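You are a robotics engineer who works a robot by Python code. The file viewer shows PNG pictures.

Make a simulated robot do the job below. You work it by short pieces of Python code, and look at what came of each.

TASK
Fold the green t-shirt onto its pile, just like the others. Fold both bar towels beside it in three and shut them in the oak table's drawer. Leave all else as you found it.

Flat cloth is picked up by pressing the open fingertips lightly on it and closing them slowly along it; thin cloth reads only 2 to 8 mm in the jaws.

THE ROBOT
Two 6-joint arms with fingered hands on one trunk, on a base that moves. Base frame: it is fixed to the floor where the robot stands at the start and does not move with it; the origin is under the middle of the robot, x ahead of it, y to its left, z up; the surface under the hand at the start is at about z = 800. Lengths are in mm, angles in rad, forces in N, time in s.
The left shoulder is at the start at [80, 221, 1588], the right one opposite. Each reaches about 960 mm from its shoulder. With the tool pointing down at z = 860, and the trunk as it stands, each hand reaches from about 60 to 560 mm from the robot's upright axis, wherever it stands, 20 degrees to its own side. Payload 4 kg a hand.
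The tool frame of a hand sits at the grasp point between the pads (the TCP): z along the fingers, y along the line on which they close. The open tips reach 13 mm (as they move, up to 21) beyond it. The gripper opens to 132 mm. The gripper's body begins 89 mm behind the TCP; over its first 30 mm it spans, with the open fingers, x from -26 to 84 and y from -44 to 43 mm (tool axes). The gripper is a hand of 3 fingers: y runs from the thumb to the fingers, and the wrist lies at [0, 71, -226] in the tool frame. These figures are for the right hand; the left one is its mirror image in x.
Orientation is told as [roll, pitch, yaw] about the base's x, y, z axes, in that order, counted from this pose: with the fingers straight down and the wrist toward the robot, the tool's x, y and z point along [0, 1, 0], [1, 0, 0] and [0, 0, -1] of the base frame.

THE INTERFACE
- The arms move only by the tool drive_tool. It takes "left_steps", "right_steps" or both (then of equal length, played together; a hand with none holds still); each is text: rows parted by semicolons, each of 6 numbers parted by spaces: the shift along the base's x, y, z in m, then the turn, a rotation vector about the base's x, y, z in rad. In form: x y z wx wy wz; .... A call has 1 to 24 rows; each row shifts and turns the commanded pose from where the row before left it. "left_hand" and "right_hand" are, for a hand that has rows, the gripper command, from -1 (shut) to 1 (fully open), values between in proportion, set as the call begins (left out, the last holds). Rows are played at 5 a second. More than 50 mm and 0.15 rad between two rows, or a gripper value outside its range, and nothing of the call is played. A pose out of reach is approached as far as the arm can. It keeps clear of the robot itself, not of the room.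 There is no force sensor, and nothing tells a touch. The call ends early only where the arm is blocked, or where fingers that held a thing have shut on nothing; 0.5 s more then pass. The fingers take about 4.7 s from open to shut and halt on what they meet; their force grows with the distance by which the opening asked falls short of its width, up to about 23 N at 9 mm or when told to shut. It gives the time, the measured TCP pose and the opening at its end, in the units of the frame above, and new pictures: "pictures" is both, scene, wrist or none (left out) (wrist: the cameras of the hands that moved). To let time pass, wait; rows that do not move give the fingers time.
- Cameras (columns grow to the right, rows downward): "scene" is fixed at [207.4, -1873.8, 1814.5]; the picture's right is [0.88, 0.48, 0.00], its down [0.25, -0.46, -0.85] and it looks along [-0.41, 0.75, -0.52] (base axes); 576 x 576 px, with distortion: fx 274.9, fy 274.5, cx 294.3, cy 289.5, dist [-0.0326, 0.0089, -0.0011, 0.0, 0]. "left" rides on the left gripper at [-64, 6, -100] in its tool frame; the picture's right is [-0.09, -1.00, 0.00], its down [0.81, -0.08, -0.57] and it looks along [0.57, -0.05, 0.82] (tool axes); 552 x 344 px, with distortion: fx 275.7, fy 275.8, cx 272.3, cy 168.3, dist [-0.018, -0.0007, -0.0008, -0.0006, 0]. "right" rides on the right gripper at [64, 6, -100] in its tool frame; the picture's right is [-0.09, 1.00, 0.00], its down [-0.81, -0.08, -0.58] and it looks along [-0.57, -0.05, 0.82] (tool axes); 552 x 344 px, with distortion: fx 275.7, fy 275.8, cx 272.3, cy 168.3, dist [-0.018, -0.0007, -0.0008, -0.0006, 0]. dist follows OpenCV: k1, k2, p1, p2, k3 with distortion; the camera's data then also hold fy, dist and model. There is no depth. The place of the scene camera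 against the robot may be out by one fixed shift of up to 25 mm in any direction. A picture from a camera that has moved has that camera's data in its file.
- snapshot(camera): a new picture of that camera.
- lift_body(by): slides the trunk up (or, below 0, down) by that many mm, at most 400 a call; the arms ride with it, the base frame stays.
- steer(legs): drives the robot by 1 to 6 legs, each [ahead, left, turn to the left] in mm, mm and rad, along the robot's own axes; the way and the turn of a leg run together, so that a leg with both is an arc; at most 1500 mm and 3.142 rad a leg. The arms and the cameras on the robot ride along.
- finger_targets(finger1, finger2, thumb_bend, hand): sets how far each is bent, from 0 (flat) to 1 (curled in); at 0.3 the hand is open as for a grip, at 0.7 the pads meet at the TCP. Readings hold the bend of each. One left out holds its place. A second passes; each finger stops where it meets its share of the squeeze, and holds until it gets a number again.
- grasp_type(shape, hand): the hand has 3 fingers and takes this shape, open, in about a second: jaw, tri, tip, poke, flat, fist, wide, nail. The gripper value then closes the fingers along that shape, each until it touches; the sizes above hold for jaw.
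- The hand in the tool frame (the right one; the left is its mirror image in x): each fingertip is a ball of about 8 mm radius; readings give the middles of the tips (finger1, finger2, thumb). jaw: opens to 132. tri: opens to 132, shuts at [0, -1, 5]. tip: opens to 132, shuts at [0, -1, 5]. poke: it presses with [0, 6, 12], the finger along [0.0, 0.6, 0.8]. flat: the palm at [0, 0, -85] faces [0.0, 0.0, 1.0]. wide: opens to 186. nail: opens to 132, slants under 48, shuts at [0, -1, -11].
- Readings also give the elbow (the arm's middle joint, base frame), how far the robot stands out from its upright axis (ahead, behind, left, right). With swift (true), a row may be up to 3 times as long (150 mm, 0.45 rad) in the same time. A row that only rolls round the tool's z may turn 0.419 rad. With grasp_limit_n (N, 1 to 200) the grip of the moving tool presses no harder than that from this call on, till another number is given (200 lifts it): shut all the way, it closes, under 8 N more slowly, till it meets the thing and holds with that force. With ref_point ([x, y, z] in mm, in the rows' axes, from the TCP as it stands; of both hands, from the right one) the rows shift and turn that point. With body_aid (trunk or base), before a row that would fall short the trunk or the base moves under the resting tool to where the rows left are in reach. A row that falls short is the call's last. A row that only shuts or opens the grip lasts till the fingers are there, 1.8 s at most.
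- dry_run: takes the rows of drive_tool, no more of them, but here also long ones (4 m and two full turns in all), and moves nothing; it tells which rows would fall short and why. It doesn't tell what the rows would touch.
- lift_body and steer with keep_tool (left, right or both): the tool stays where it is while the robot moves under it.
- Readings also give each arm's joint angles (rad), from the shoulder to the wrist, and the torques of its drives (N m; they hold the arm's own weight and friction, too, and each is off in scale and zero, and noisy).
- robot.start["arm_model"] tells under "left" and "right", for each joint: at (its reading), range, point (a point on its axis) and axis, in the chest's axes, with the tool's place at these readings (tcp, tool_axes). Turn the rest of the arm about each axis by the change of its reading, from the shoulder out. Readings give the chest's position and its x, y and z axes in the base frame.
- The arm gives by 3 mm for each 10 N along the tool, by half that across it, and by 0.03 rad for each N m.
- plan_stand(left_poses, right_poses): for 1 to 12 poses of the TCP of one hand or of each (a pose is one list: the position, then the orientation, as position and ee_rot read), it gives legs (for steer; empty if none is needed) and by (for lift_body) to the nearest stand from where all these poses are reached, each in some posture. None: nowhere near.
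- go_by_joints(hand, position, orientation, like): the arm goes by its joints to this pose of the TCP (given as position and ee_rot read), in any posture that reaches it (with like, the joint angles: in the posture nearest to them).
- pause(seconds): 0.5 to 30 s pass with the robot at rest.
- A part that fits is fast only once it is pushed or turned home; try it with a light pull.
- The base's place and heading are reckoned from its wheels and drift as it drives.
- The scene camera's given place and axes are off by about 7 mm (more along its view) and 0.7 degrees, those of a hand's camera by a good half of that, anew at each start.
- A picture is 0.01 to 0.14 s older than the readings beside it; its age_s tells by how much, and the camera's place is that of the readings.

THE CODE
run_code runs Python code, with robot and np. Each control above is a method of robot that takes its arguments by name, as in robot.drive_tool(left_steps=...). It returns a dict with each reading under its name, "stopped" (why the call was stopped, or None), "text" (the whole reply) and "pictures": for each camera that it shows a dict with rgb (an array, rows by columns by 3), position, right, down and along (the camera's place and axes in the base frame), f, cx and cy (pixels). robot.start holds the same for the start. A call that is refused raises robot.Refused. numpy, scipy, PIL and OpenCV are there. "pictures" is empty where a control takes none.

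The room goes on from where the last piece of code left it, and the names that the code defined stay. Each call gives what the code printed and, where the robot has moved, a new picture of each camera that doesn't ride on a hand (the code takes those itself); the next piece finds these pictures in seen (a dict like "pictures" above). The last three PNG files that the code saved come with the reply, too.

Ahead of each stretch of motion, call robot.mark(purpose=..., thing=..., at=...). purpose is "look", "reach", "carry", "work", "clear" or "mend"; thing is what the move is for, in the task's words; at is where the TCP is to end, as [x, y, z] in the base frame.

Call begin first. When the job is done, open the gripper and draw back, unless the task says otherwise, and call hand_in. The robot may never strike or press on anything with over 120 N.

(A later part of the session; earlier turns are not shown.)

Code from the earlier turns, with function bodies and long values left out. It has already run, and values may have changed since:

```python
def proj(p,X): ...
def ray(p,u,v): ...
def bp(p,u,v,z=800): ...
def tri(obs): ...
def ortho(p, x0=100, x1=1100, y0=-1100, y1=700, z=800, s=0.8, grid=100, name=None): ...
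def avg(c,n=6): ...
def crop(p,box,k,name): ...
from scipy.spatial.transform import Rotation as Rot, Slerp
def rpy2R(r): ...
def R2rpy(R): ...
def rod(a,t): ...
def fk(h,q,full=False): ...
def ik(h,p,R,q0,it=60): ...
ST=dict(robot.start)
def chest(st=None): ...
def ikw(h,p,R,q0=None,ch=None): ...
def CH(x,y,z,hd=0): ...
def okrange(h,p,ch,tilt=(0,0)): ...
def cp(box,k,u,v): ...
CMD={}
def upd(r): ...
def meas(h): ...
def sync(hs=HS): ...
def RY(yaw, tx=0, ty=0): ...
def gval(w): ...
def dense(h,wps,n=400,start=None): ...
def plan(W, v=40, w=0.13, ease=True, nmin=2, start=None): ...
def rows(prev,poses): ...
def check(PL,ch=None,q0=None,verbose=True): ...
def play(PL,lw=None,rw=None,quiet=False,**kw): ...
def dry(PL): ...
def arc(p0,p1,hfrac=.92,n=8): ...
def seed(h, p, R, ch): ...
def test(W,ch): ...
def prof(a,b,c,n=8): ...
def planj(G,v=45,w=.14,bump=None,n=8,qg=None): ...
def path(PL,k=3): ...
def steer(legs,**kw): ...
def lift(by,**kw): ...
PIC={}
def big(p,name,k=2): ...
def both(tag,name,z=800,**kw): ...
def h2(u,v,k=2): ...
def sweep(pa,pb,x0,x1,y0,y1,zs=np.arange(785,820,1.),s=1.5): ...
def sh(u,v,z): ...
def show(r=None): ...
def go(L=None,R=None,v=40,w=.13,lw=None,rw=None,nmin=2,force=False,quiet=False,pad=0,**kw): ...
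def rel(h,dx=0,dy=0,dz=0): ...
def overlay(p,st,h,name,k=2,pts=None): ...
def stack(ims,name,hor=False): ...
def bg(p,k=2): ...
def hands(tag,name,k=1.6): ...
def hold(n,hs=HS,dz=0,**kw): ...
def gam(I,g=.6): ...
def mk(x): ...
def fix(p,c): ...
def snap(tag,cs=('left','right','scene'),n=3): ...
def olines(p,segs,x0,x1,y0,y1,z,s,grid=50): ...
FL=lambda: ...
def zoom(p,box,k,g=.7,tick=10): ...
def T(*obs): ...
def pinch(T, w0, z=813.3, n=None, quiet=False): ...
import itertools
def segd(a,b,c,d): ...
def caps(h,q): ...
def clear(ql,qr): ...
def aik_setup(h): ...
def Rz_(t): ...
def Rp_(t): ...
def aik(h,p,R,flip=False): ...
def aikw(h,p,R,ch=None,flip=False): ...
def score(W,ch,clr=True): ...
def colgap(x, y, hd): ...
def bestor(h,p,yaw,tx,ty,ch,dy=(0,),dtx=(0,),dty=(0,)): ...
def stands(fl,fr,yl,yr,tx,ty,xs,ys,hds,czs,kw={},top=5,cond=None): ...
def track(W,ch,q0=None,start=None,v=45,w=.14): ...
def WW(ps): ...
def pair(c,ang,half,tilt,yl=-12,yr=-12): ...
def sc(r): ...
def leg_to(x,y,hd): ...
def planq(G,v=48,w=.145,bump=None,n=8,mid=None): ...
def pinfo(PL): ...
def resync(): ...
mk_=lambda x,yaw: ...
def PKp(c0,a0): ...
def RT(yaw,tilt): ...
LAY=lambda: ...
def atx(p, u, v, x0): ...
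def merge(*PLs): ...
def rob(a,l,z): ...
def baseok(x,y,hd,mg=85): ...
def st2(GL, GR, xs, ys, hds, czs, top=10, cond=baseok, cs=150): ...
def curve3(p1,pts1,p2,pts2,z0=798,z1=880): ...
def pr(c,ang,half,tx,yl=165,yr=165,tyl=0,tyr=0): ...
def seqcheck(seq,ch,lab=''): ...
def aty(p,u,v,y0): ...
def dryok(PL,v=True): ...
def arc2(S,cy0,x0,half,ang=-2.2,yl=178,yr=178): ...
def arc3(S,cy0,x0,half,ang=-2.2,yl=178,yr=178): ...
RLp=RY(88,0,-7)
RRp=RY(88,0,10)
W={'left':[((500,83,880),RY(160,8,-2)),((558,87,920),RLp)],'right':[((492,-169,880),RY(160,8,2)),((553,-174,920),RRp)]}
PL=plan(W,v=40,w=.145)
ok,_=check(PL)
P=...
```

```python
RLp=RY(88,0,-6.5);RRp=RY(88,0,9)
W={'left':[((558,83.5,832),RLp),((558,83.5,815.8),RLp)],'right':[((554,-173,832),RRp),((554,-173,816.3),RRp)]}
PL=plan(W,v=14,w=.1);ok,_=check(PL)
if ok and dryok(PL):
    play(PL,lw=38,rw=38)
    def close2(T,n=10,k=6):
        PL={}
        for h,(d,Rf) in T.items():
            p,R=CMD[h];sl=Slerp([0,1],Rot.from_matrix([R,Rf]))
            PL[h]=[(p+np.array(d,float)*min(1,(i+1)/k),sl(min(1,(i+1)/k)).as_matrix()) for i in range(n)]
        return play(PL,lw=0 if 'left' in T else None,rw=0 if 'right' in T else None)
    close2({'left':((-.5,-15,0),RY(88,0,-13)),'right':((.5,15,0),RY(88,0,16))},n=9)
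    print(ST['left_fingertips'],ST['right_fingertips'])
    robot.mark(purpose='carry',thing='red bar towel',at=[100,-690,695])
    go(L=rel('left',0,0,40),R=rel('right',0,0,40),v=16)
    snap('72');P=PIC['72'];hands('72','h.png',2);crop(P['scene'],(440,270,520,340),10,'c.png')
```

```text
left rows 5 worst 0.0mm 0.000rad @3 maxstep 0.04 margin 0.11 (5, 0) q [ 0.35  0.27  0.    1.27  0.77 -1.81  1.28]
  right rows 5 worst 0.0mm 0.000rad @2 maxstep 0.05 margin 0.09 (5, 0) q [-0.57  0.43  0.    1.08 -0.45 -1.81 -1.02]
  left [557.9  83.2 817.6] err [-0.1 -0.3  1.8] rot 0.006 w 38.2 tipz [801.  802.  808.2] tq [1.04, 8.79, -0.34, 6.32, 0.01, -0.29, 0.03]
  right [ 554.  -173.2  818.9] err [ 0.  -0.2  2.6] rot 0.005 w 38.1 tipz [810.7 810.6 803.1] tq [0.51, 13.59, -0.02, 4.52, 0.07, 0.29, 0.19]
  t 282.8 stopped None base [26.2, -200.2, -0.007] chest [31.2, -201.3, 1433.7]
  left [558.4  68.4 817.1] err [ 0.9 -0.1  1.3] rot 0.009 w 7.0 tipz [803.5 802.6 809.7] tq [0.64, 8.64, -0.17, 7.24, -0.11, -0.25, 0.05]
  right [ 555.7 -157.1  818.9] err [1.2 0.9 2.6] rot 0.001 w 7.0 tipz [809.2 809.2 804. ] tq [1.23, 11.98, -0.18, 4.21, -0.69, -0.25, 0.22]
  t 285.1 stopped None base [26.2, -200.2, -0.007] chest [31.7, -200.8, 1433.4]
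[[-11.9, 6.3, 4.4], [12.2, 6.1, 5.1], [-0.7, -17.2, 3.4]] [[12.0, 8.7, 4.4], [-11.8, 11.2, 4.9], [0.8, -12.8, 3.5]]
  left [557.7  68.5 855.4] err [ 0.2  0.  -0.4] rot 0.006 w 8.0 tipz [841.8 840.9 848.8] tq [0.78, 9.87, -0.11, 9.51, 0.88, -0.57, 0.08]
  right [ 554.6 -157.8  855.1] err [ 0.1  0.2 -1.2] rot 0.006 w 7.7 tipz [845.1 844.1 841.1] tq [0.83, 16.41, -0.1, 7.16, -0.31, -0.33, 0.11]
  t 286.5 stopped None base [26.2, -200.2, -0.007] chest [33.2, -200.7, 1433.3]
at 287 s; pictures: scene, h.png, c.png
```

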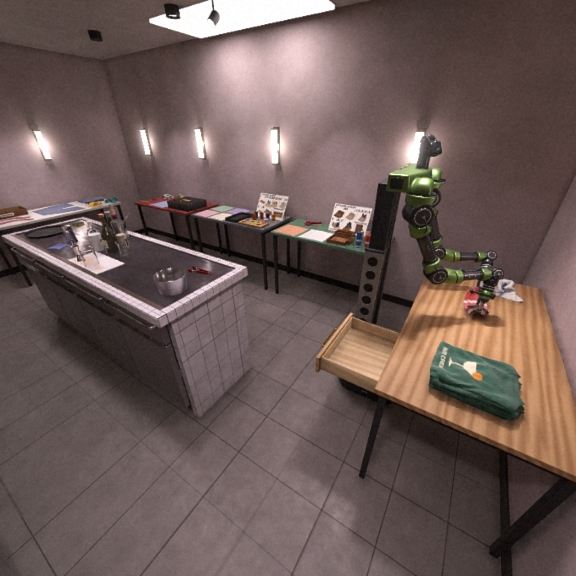

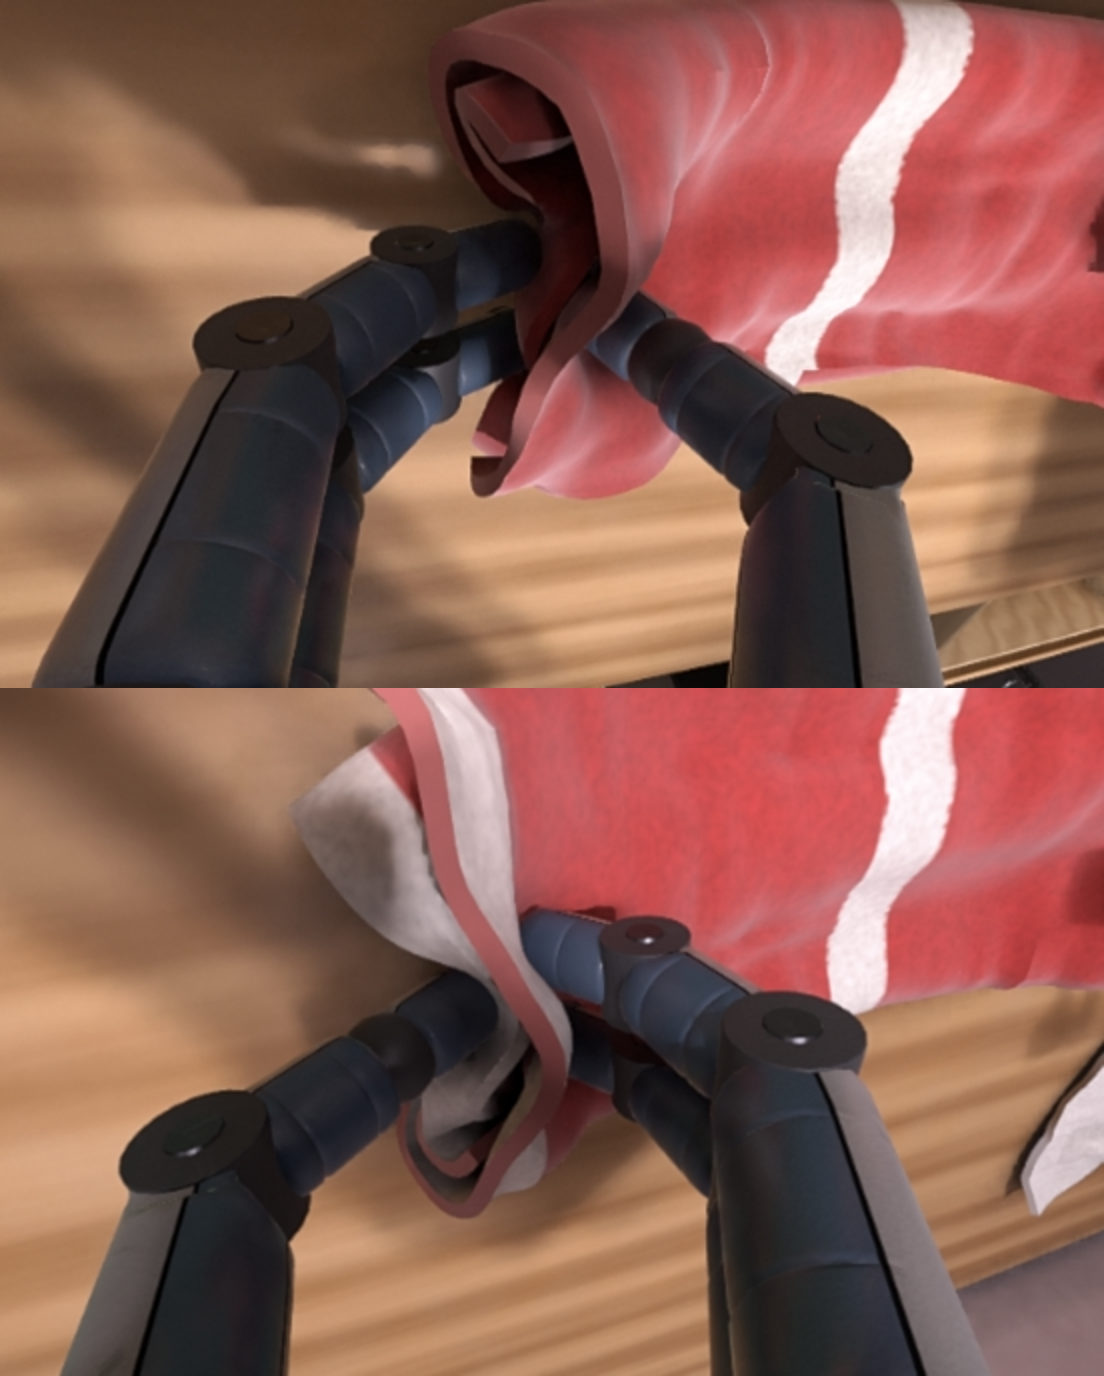

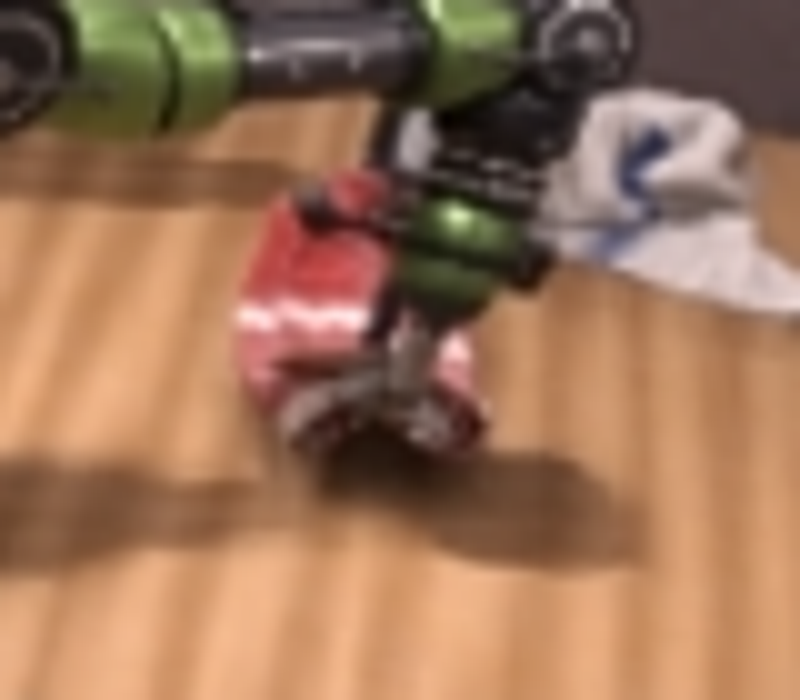

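```python
lift(70)
snap('73');P=PIC['73'];hands('73','h.png',1.6);crop(P['scene'],(440,260,520,340),10,'c.png')
```

```text
left [557.6  68.2 924.6] err [0. 0. 0.] rot 0.000 w 8.0 tipz [911.  910.1 918. ] tq [0.87, 10.59, -0.41, 8.47, 0.69, -0.37, -0.01]
  right [ 555.  -158.2  925.2] err [0. 0. 0.] rot 0.000 w 7.7 tipz [915.2 914.2 911.2] tq [1.0, 15.87, -0.03, 6.65, -0.23, -0.11, 0.14]
  t 287.9 stopped None base [26.2, -200.2, -0.007] chest [33.0, -200.6, 1504.2]
at 288 s; pictures: scene, h.png, c.png
```

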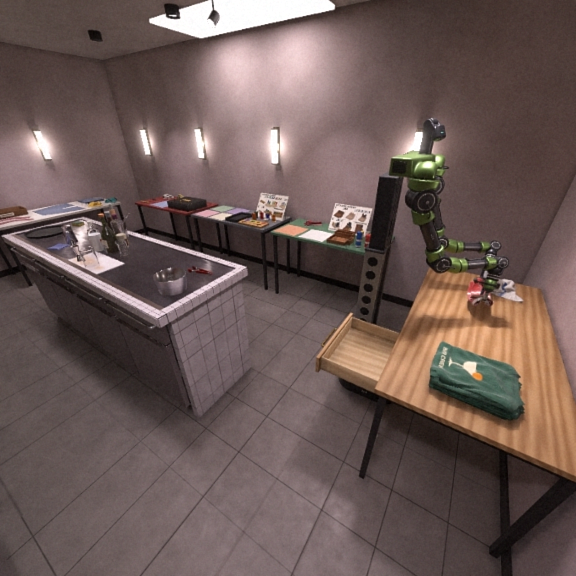

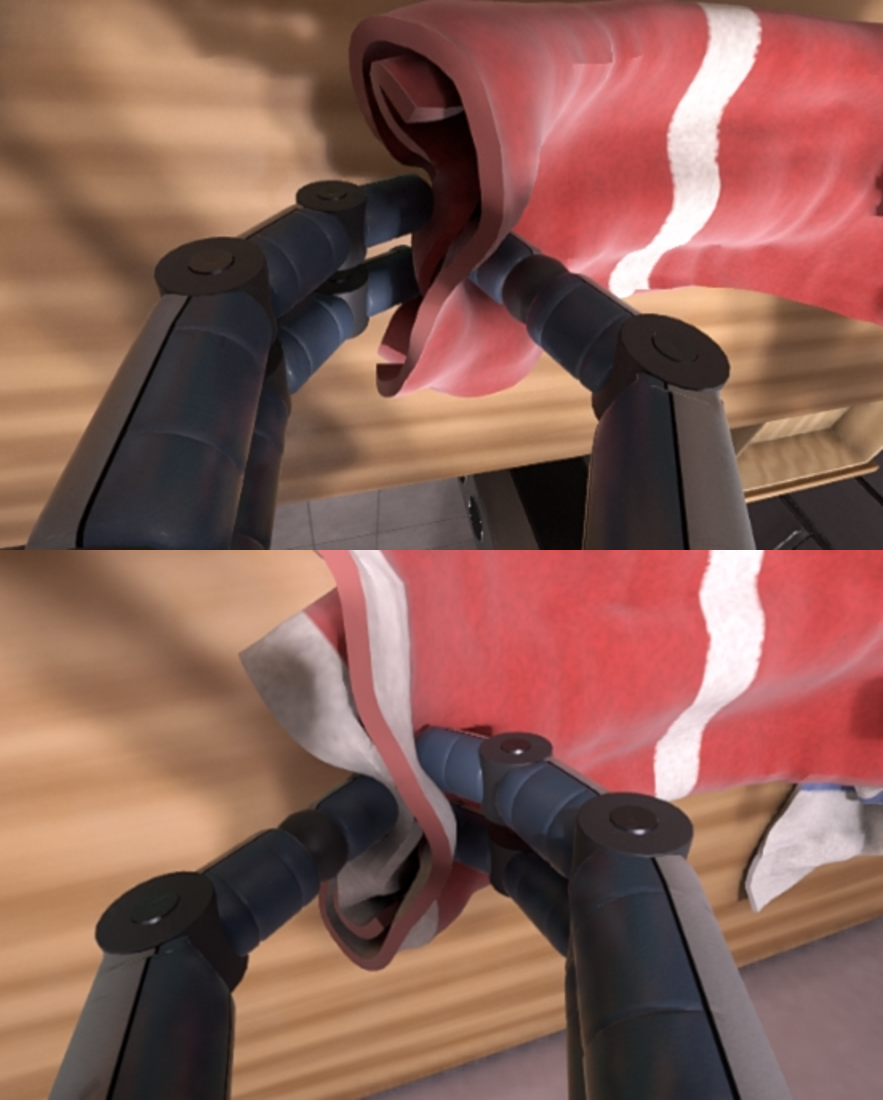

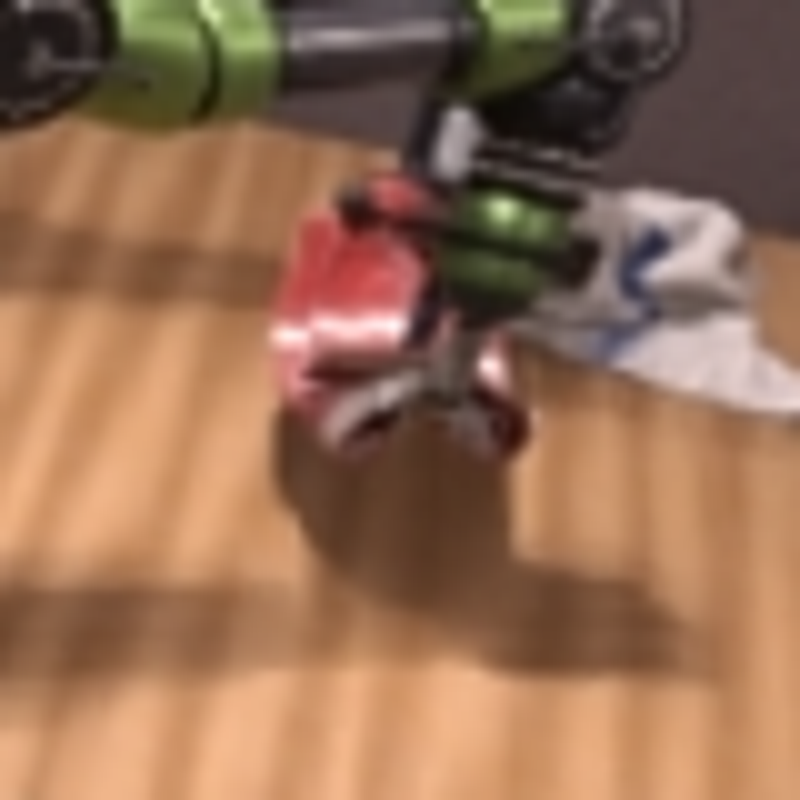

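```python
def legs_to(*tg):
    bx,by,bh=ST['robot x, y, heading'];L=[]
    for x,y,hd_ in tg:
        th=np.radians(hd_)-bh;d=Rz_(-bh-th/2)[:2,:2]@np.array([x-bx,y-by]);d/=np.sinc(th/2/np.pi);L.append([float(d[0]),float(d[1]),float(th)]);bx,by,bh=x,y,np.radians(hd_)
    return L
steer(legs_to((-290,-260,-1),(-400,-700,-2.7)))
snap('74');P=PIC['74'];hands('74','h.png',2);crop(P['scene'],(290,240,470,430),5,'c.png')
```

```text
left [ 134.4 -468.6  925.4] err [0. 0. 0.] rot 0.000 w 8.0 tipz [911.8 910.9 918.8] tq [1.26, 10.74, -0.46, 8.86, 0.67, -0.53, -0.07]
  right [ 121.8 -694.8  925.4] err [0. 0. 0.] rot 0.000 w 7.5 tipz [915.4 914.4 911.4] tq [0.24, 16.58, -0.05, 7.02, -0.3, -0.14, 0.17]
  t 293.0 stopped None base [-406.4, -716.9, -0.052] chest [-400.8, -715.8, 1503.7]
at 293 s; pictures: scene, h.png, c.png
```

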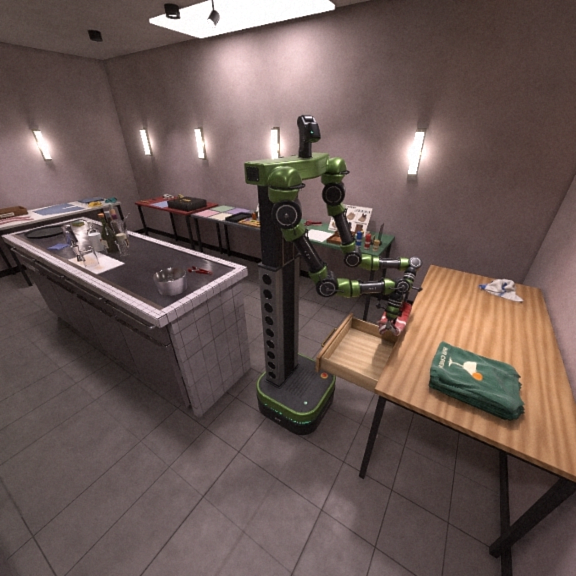

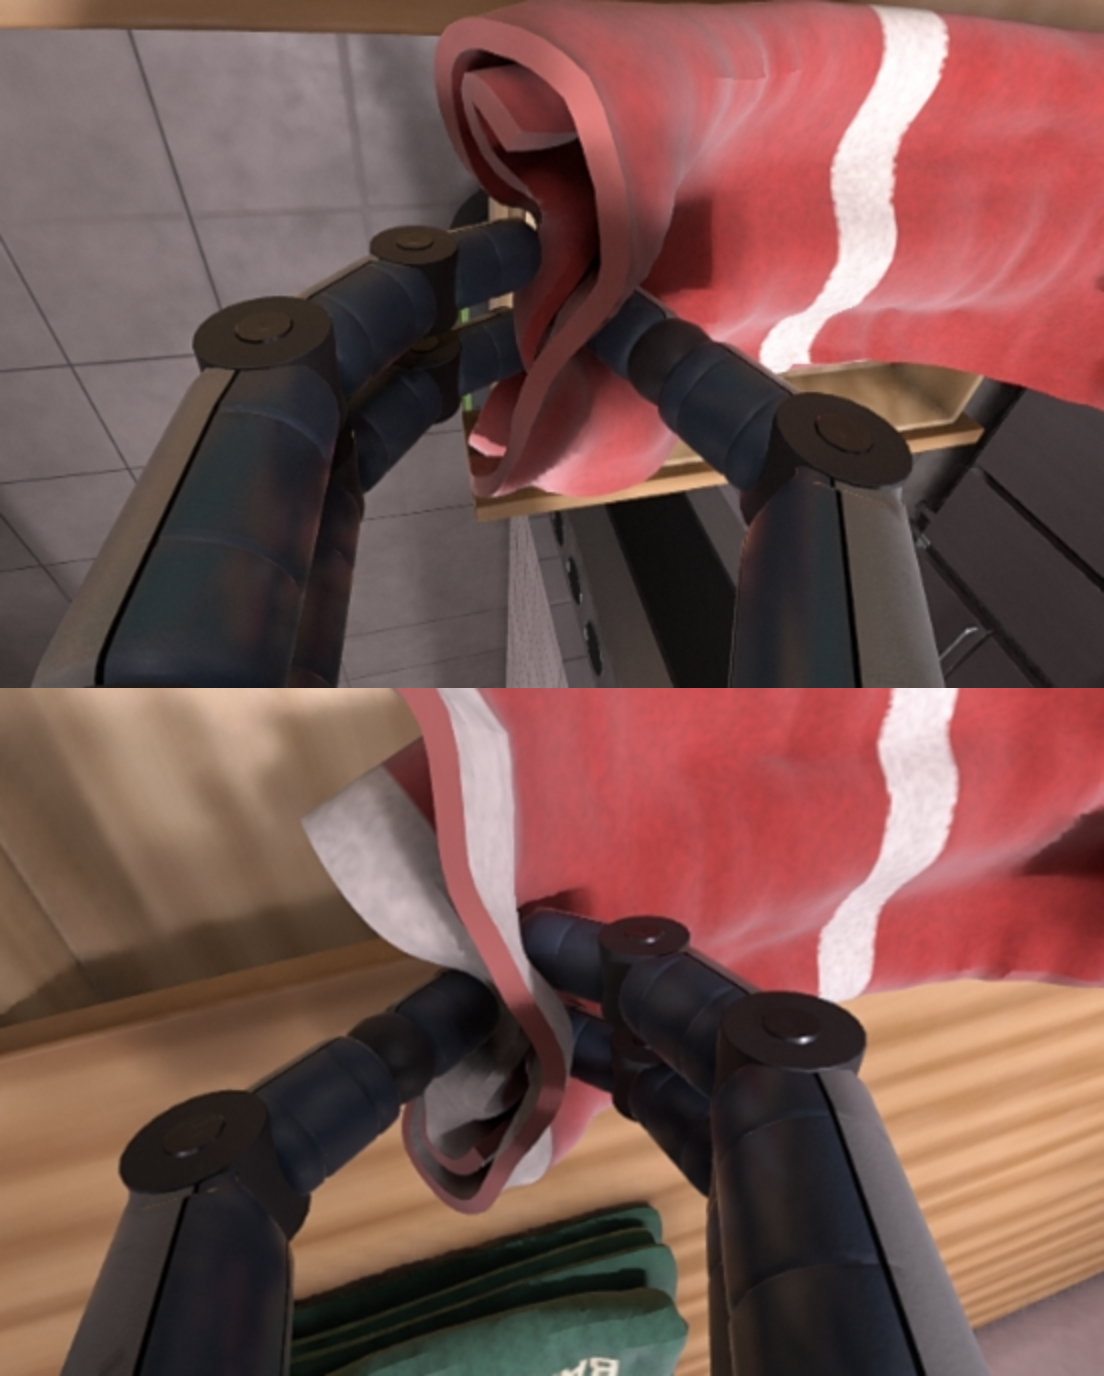

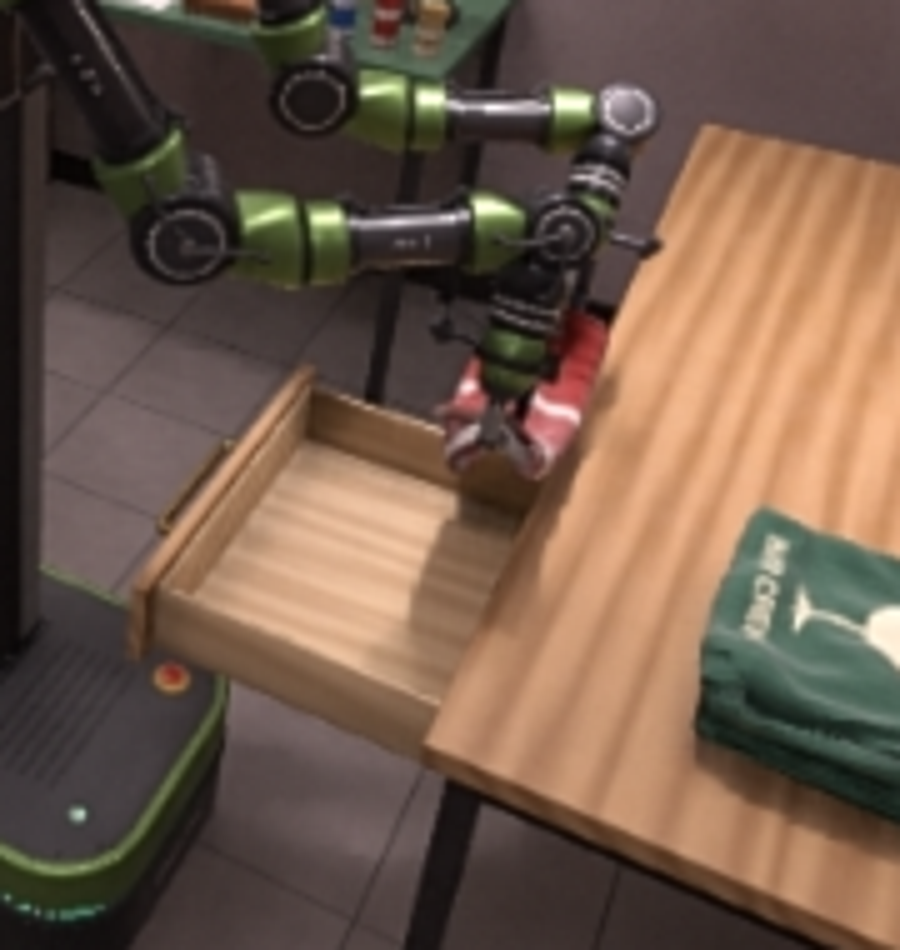

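```python
l=P['left'];r=P['right'];s=P['scene']
print('front top corners',bp(l,238.5,260,764).round(),bp(l,490,218.5,764).round())
print('table edge L',bp(l,5,14.5,800).round(),bp(l,215,18,800).round(),'R',bp(r,2,184,800).round(),bp(r,190,138,800).round())
stack([zoom(r,(0,0,220,200),4),zoom(l,(380,160,552,260),5)],'a.png',True)
stack([zoom(PIC['52']['scene'],(312,308,402,395),11)],'b.png',True)
```

```text
front top corners [-148. -460.  764.] [-166. -930.  764.]
table edge L [ 179. -330.  800.] [ 174. -458.  800.] R [ 155. -885.  800.] [ 162. -735.  800.]
at 293 s; pictures: a.png, b.png
```

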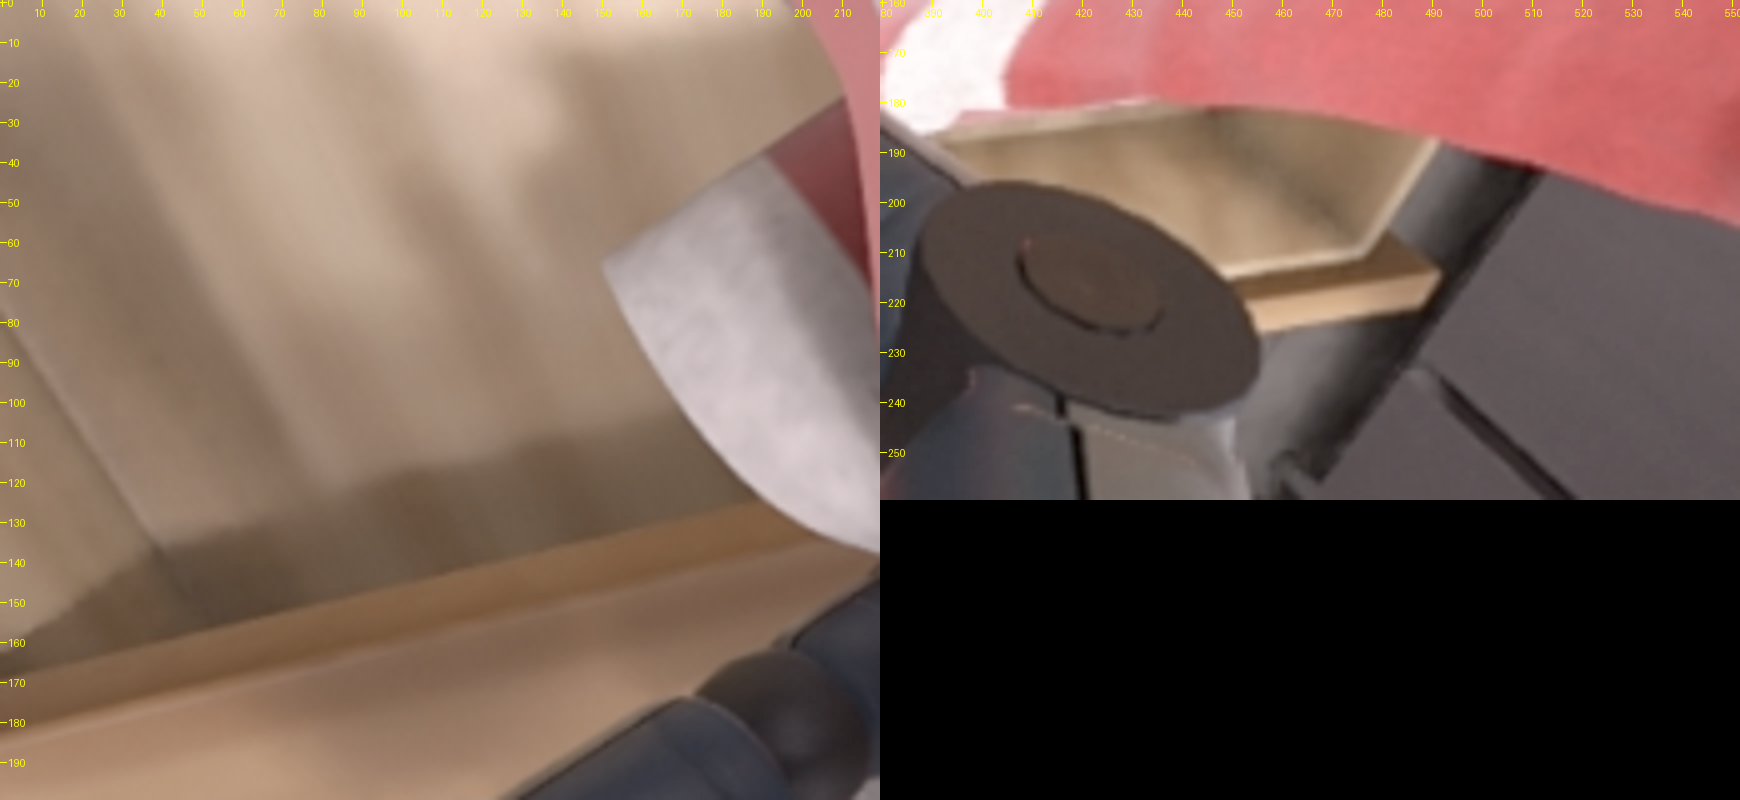

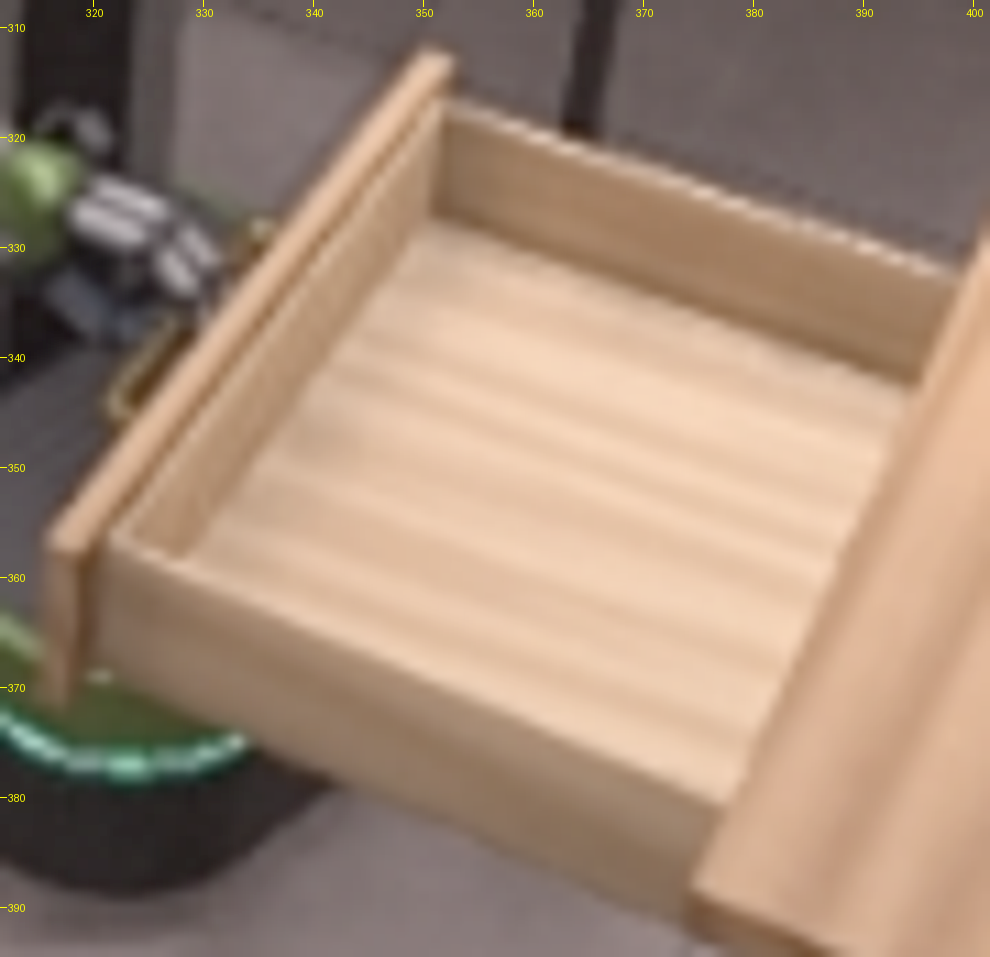

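```python
s=PIC['52']['scene']
print('FR top',T(('74','left',474.5,208.5),('52','scene',323.7,356.3)))
print('panel R',T(('74','left',488,220.5),('52','scene',316,356.5)),'panel L',T(('74','left',238.5,260),('52','scene',350.3,312)))
for z in (735,742,749): print('wall top',z,bp(s,351.7,317.6,z).round(),bp(s,323.7,356.3,z).round(),bp(l,474.5,208.5,z).round())
for z in (665,672,679): print('floor',z,bp(s,350.7,327.3,z).round(),bp(s,394.5,343,z).round(),bp(s,327.7,358,z).round(),'| L',bp(l,441,181.5,z).round(),'R',bp(r,2,81,z).round(),bp(r,40,137,z).round(),'53:',bp(PIC['53']['right'],121.5,158.5,z).round())
```

```text
FR top (array([-145.5 , -889.9 ,  756.35]), [array([-0.4,  2.7]), array([0.5, 0.8])])
panel R (array([-173.97, -923.97,  768.87]), [array([-0.5,  3.5]), array([0.7, 1.1])]) panel L (array([-150.52, -457.88,  768.19]), [array([-0.9,  3.5]), array([0.3, 0.8])])
wall top 735 [-138. -460.  735.] [-158. -866.  735.] [-166. -922.  735.]
wall top 742 [-136. -469.  742.] [-155. -872.  742.] [-157. -911.  742.]
wall top 749 [-134. -478.  749.] [-153. -879.  749.] [-148. -899.  749.]
floor 665 [-133. -471.  665.] [ 152. -488.  665.] [-157. -800.  665.] | L [-148. -895.  665.] R [ 101. -915.  665.] [ 169. -917.  665.] 53: [ 177. -918.  665.]
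floor 672 [-131. -480.  672.] [ 152. -496.  672.] [-155. -807.  672.] | L [-141. -887.  672.] R [ 100. -911.  672.] [ 167. -913.  672.] 53: [ 172. -912.  672.]
floor 679 [-129. -488.  679.] [ 153. -505.  679.] [-153. -813.  679.] | L [-134. -878.  679.] R [  99. -907.  679.] [ 165. -909.  679.] 53: [ 168. -906.  679.]
at 293 s; pictures: none, as the robot has not moved
```

```python
def pc(x,z,tx,half=113.2,lean=(-13,16),y0=-702):
    Z=Rz_(np.radians(-2.7));c=np.array([x,y0+(100-x)*.047,z],float)
    return (c+Z@[0,half,0],Z@RY(89,tx,lean[0])),(c-Z@[0,half,0],Z@RY(89,tx,lean[1]))
W=WW([pc(75,915,3,y0=-660),pc(35,885,6)]);PL=plan(W,v=30,w=.1);ok,_=check(PL);pinfo(PL)
if ok and dryok(PL):
    play(PL,quiet=True)
    lift(-100)
    snap('75');P=PIC['75'];hands('75','h.png',1.6);crop(P['scene'],(310,290,420,400),8,'c.png')
    W=WW([pc(48,748,11),pc(75,718,17),pc(102,698,22)]);PL=plan(W,v=16,w=.1);ok,_=check(PL);pinfo(PL);print(dryok(PL))
```

```text
left rows 8 worst 0.0mm 0.000rad @2 maxstep 0.07 margin 0.11 (5, 0) q [ 0.14 -0.11  0.    1.67  0.93 -1.62  1.39]
  right rows 8 worst 0.0mm 0.000rad @2 maxstep 0.09 margin 0.12 (5, 1) q [-0.42 -0.04  0.    1.7  -0.42 -1.75 -1.16]
clear 167 lowest body {'left': 939, 'right': 936} tcp zmin {'left': 885, 'right': 885} xmax {'left': 130, 'right': 117}
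  left [  39.6 -585.6  785.3] err [0. 0. 0.] rot 0.000 w 8.0 tipz [772.9 769.7 778.8] tq [0.79, 5.51, -0.06, 8.96, 0.84, -0.13, -0.11]
  right [  29.7 -812.   785.9] err [0. 0. 0.] rot 0.000 w 7.5 tipz [774.6 776.2 771.8] tq [1.03, 8.33, 0.14, 6.9, -0.35, 0.02, 0.21]
  t 297.1 stopped None base [-406.4, -716.9, -0.052] chest [-402.5, -715.6, 1404.3]
  left rows 9 worst 0.0mm 0.000rad @6 maxstep 0.07 margin 0.40 (5, 0) q [ 0.14 -0.    0.    1.26  1.04 -1.26  0.92]
  right rows 9 worst 0.0mm 0.000rad @6 maxstep 0.07 margin 0.29 (5, 0) q [-0.42  0.03  0.    1.32 -0.55 -1.26 -0.86]
clear 166 lowest body {'left': 746, 'right': 743} tcp zmin {'left': 698, 'right': 698} xmax {'left': 107, 'right': 97}
True
at 298 s; pictures: scene, h.png, c.png
```

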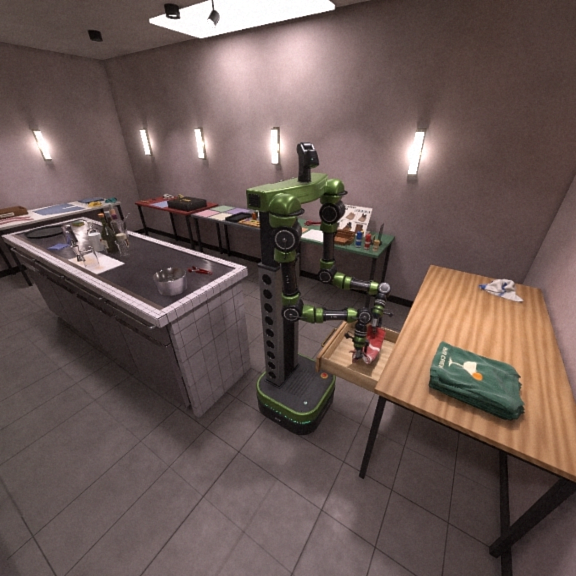

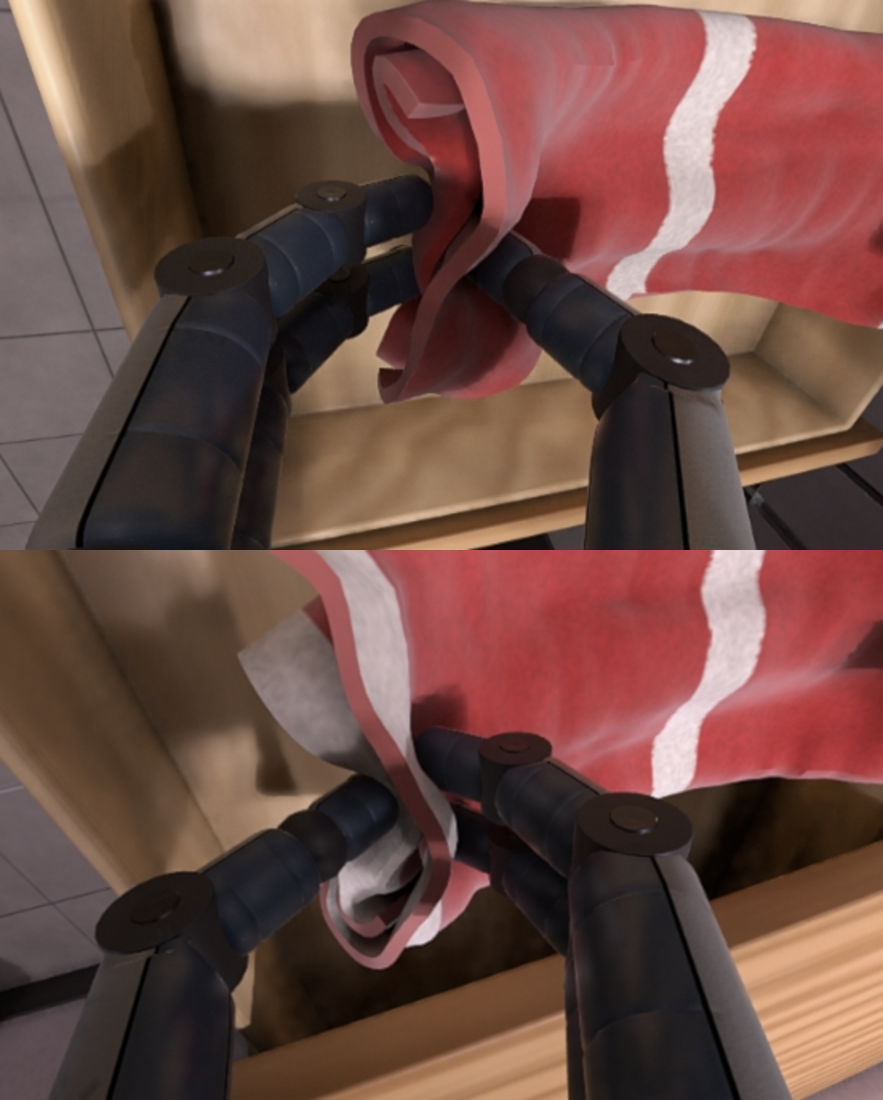

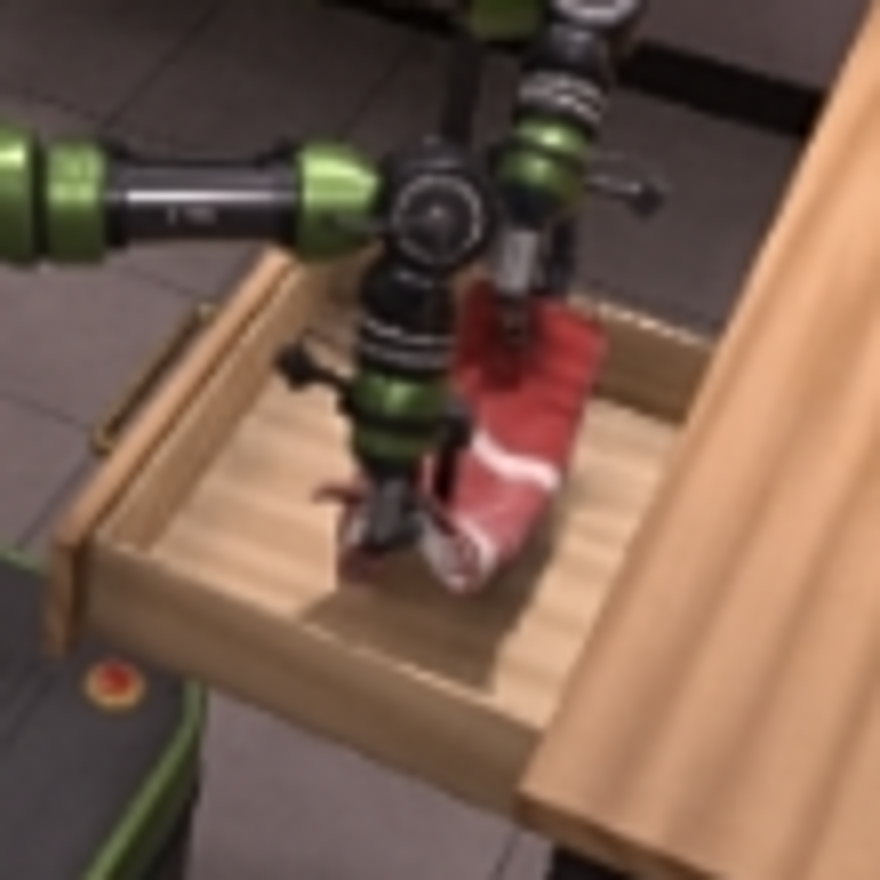

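```python
print(T(('75','left',472,220.6),('74','left',441,181.5)),[bp(P['left'],472,220.6,z).round() for z in (668,675)])
play(PL)
snap('76');P=PIC['76'];hands('76','h.png',1.6);crop(P['scene'],(310,290,420,400),8,'c.png')
```

```text
(array([-101.39, -835.27,  712.81]), [array([ 0., -0.]), array([-0.,  0.])]) [array([-152., -905.,  668.]), array([-144., -894.,  675.])]
  left [ 107.7 -589.3  697.8] err [ 0.37 -0.28 -0.2 ] rot 0.004 w 8.0 tipz [688.9 679.4 691.3] tq [1.02, 6.96, -0.2, 9.1, 0.75, -0.44, -0.09]
  right [  96.1 -815.4  698.5] err [-0.57 -0.23  0.5 ] rot 0.008 w 7.5 tipz [685.1 692.2 684.4] tq [1.22, 8.74, 0.06, 6.1, -0.45, 0.12, 0.22]
  t 300.5 stopped None base [-406.4, -716.9, -0.052] chest [-402.6, -715.5, 1404.3]
at 302 s; pictures: scene, h.png, c.png
```

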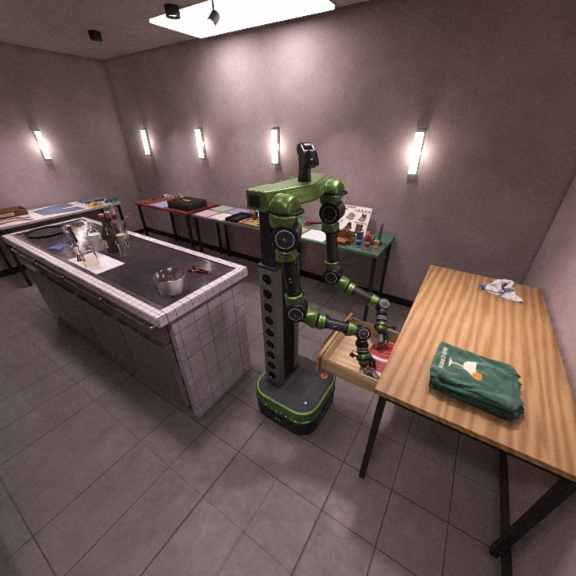

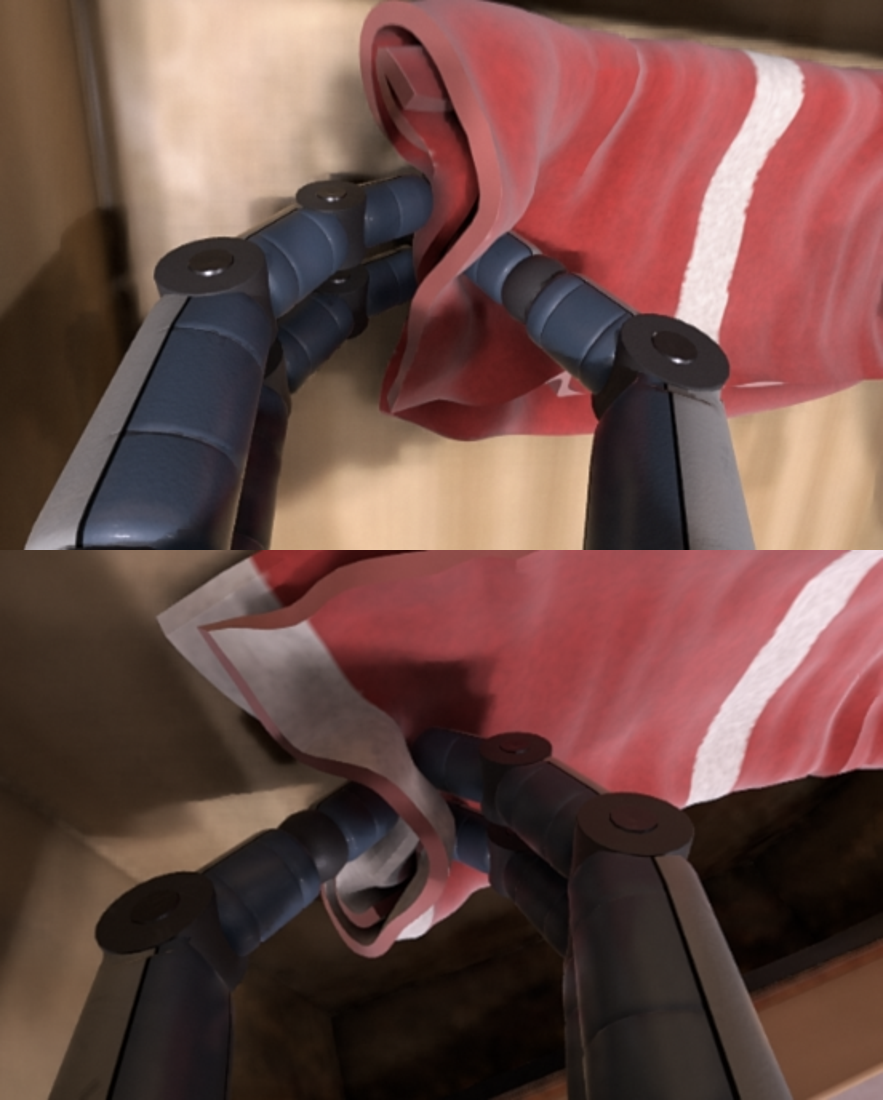

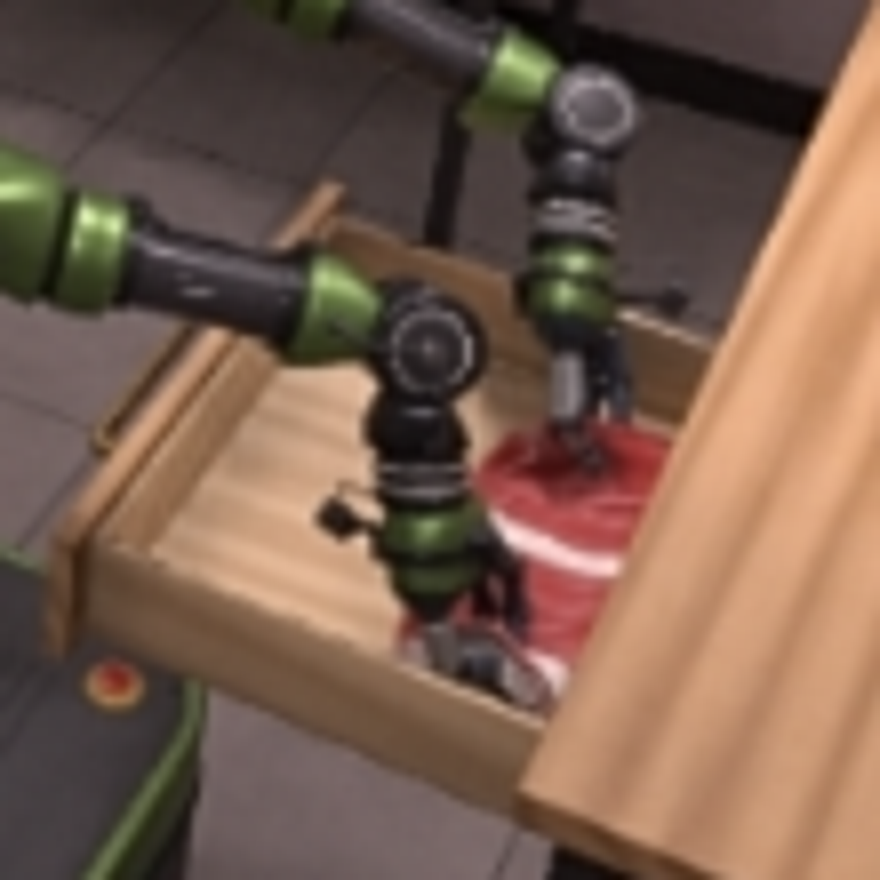

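```python
robot.mark(purpose='clear',thing='red bar towel',at=[30,-699,860])
W=WW([pc(102,700,22,122,(-10,12))]);PL=plan(W,v=12,w=.1,nmin=6)
play(PL,lw=38,rw=38,quiet=True)
W=WW([pc(97,722,22,127,(-8,9)),pc(75,780,20,127,(-4,4)),pc(30,860,16,127,(0,0))]);PL=plan(W,v=26,w=.1);ok,_=check(PL)
if ok and dryok(PL):
    play(PL)
    snap('77');P=PIC['77'];hands('77','h.png',1.6);crop(P['scene'],(310,290,420,400),8,'c.png')
    stack([ortho(P[c],-170,260,-950,-450,682,1.6,50) for c in ('left','right')],'a.png',True)
```

```text
left rows 9 worst 0.0mm 0.000rad @2 maxstep 0.12 margin 0.42 (5, 8) q [ 0.04 -0.23  0.    2.04  0.71 -1.58  1.5 ]
  right rows 9 worst 0.0mm 0.000rad @2 maxstep 0.10 margin 0.05 (5, 8) q [-0.6  -0.06  0.    1.89 -0.77 -1.96 -1.11]
  left [  37.2 -571.7  859.3] err [ 1.22  0.15 -0.7 ] rot 0.006 w 39.8 tipz [850.3 843.9 847.2] tq [0.8, 4.36, -0.35, 8.95, 0.65, 0.01, -0.04]
  right [  24.2 -825.8  859.8] err [ 0.18 -0.23 -0.2 ] rot 0.006 w 39.8 tipz [844.3 850.4 848.1] tq [0.87, 8.32, -0.12, 6.68, -0.52, -0.06, 0.12]
  t 305.5 stopped None base [-406.4, -716.9, -0.052] chest [-402.7, -715.6, 1404.3]
at 305 s; pictures: scene, h.png, c.png, a.png
```

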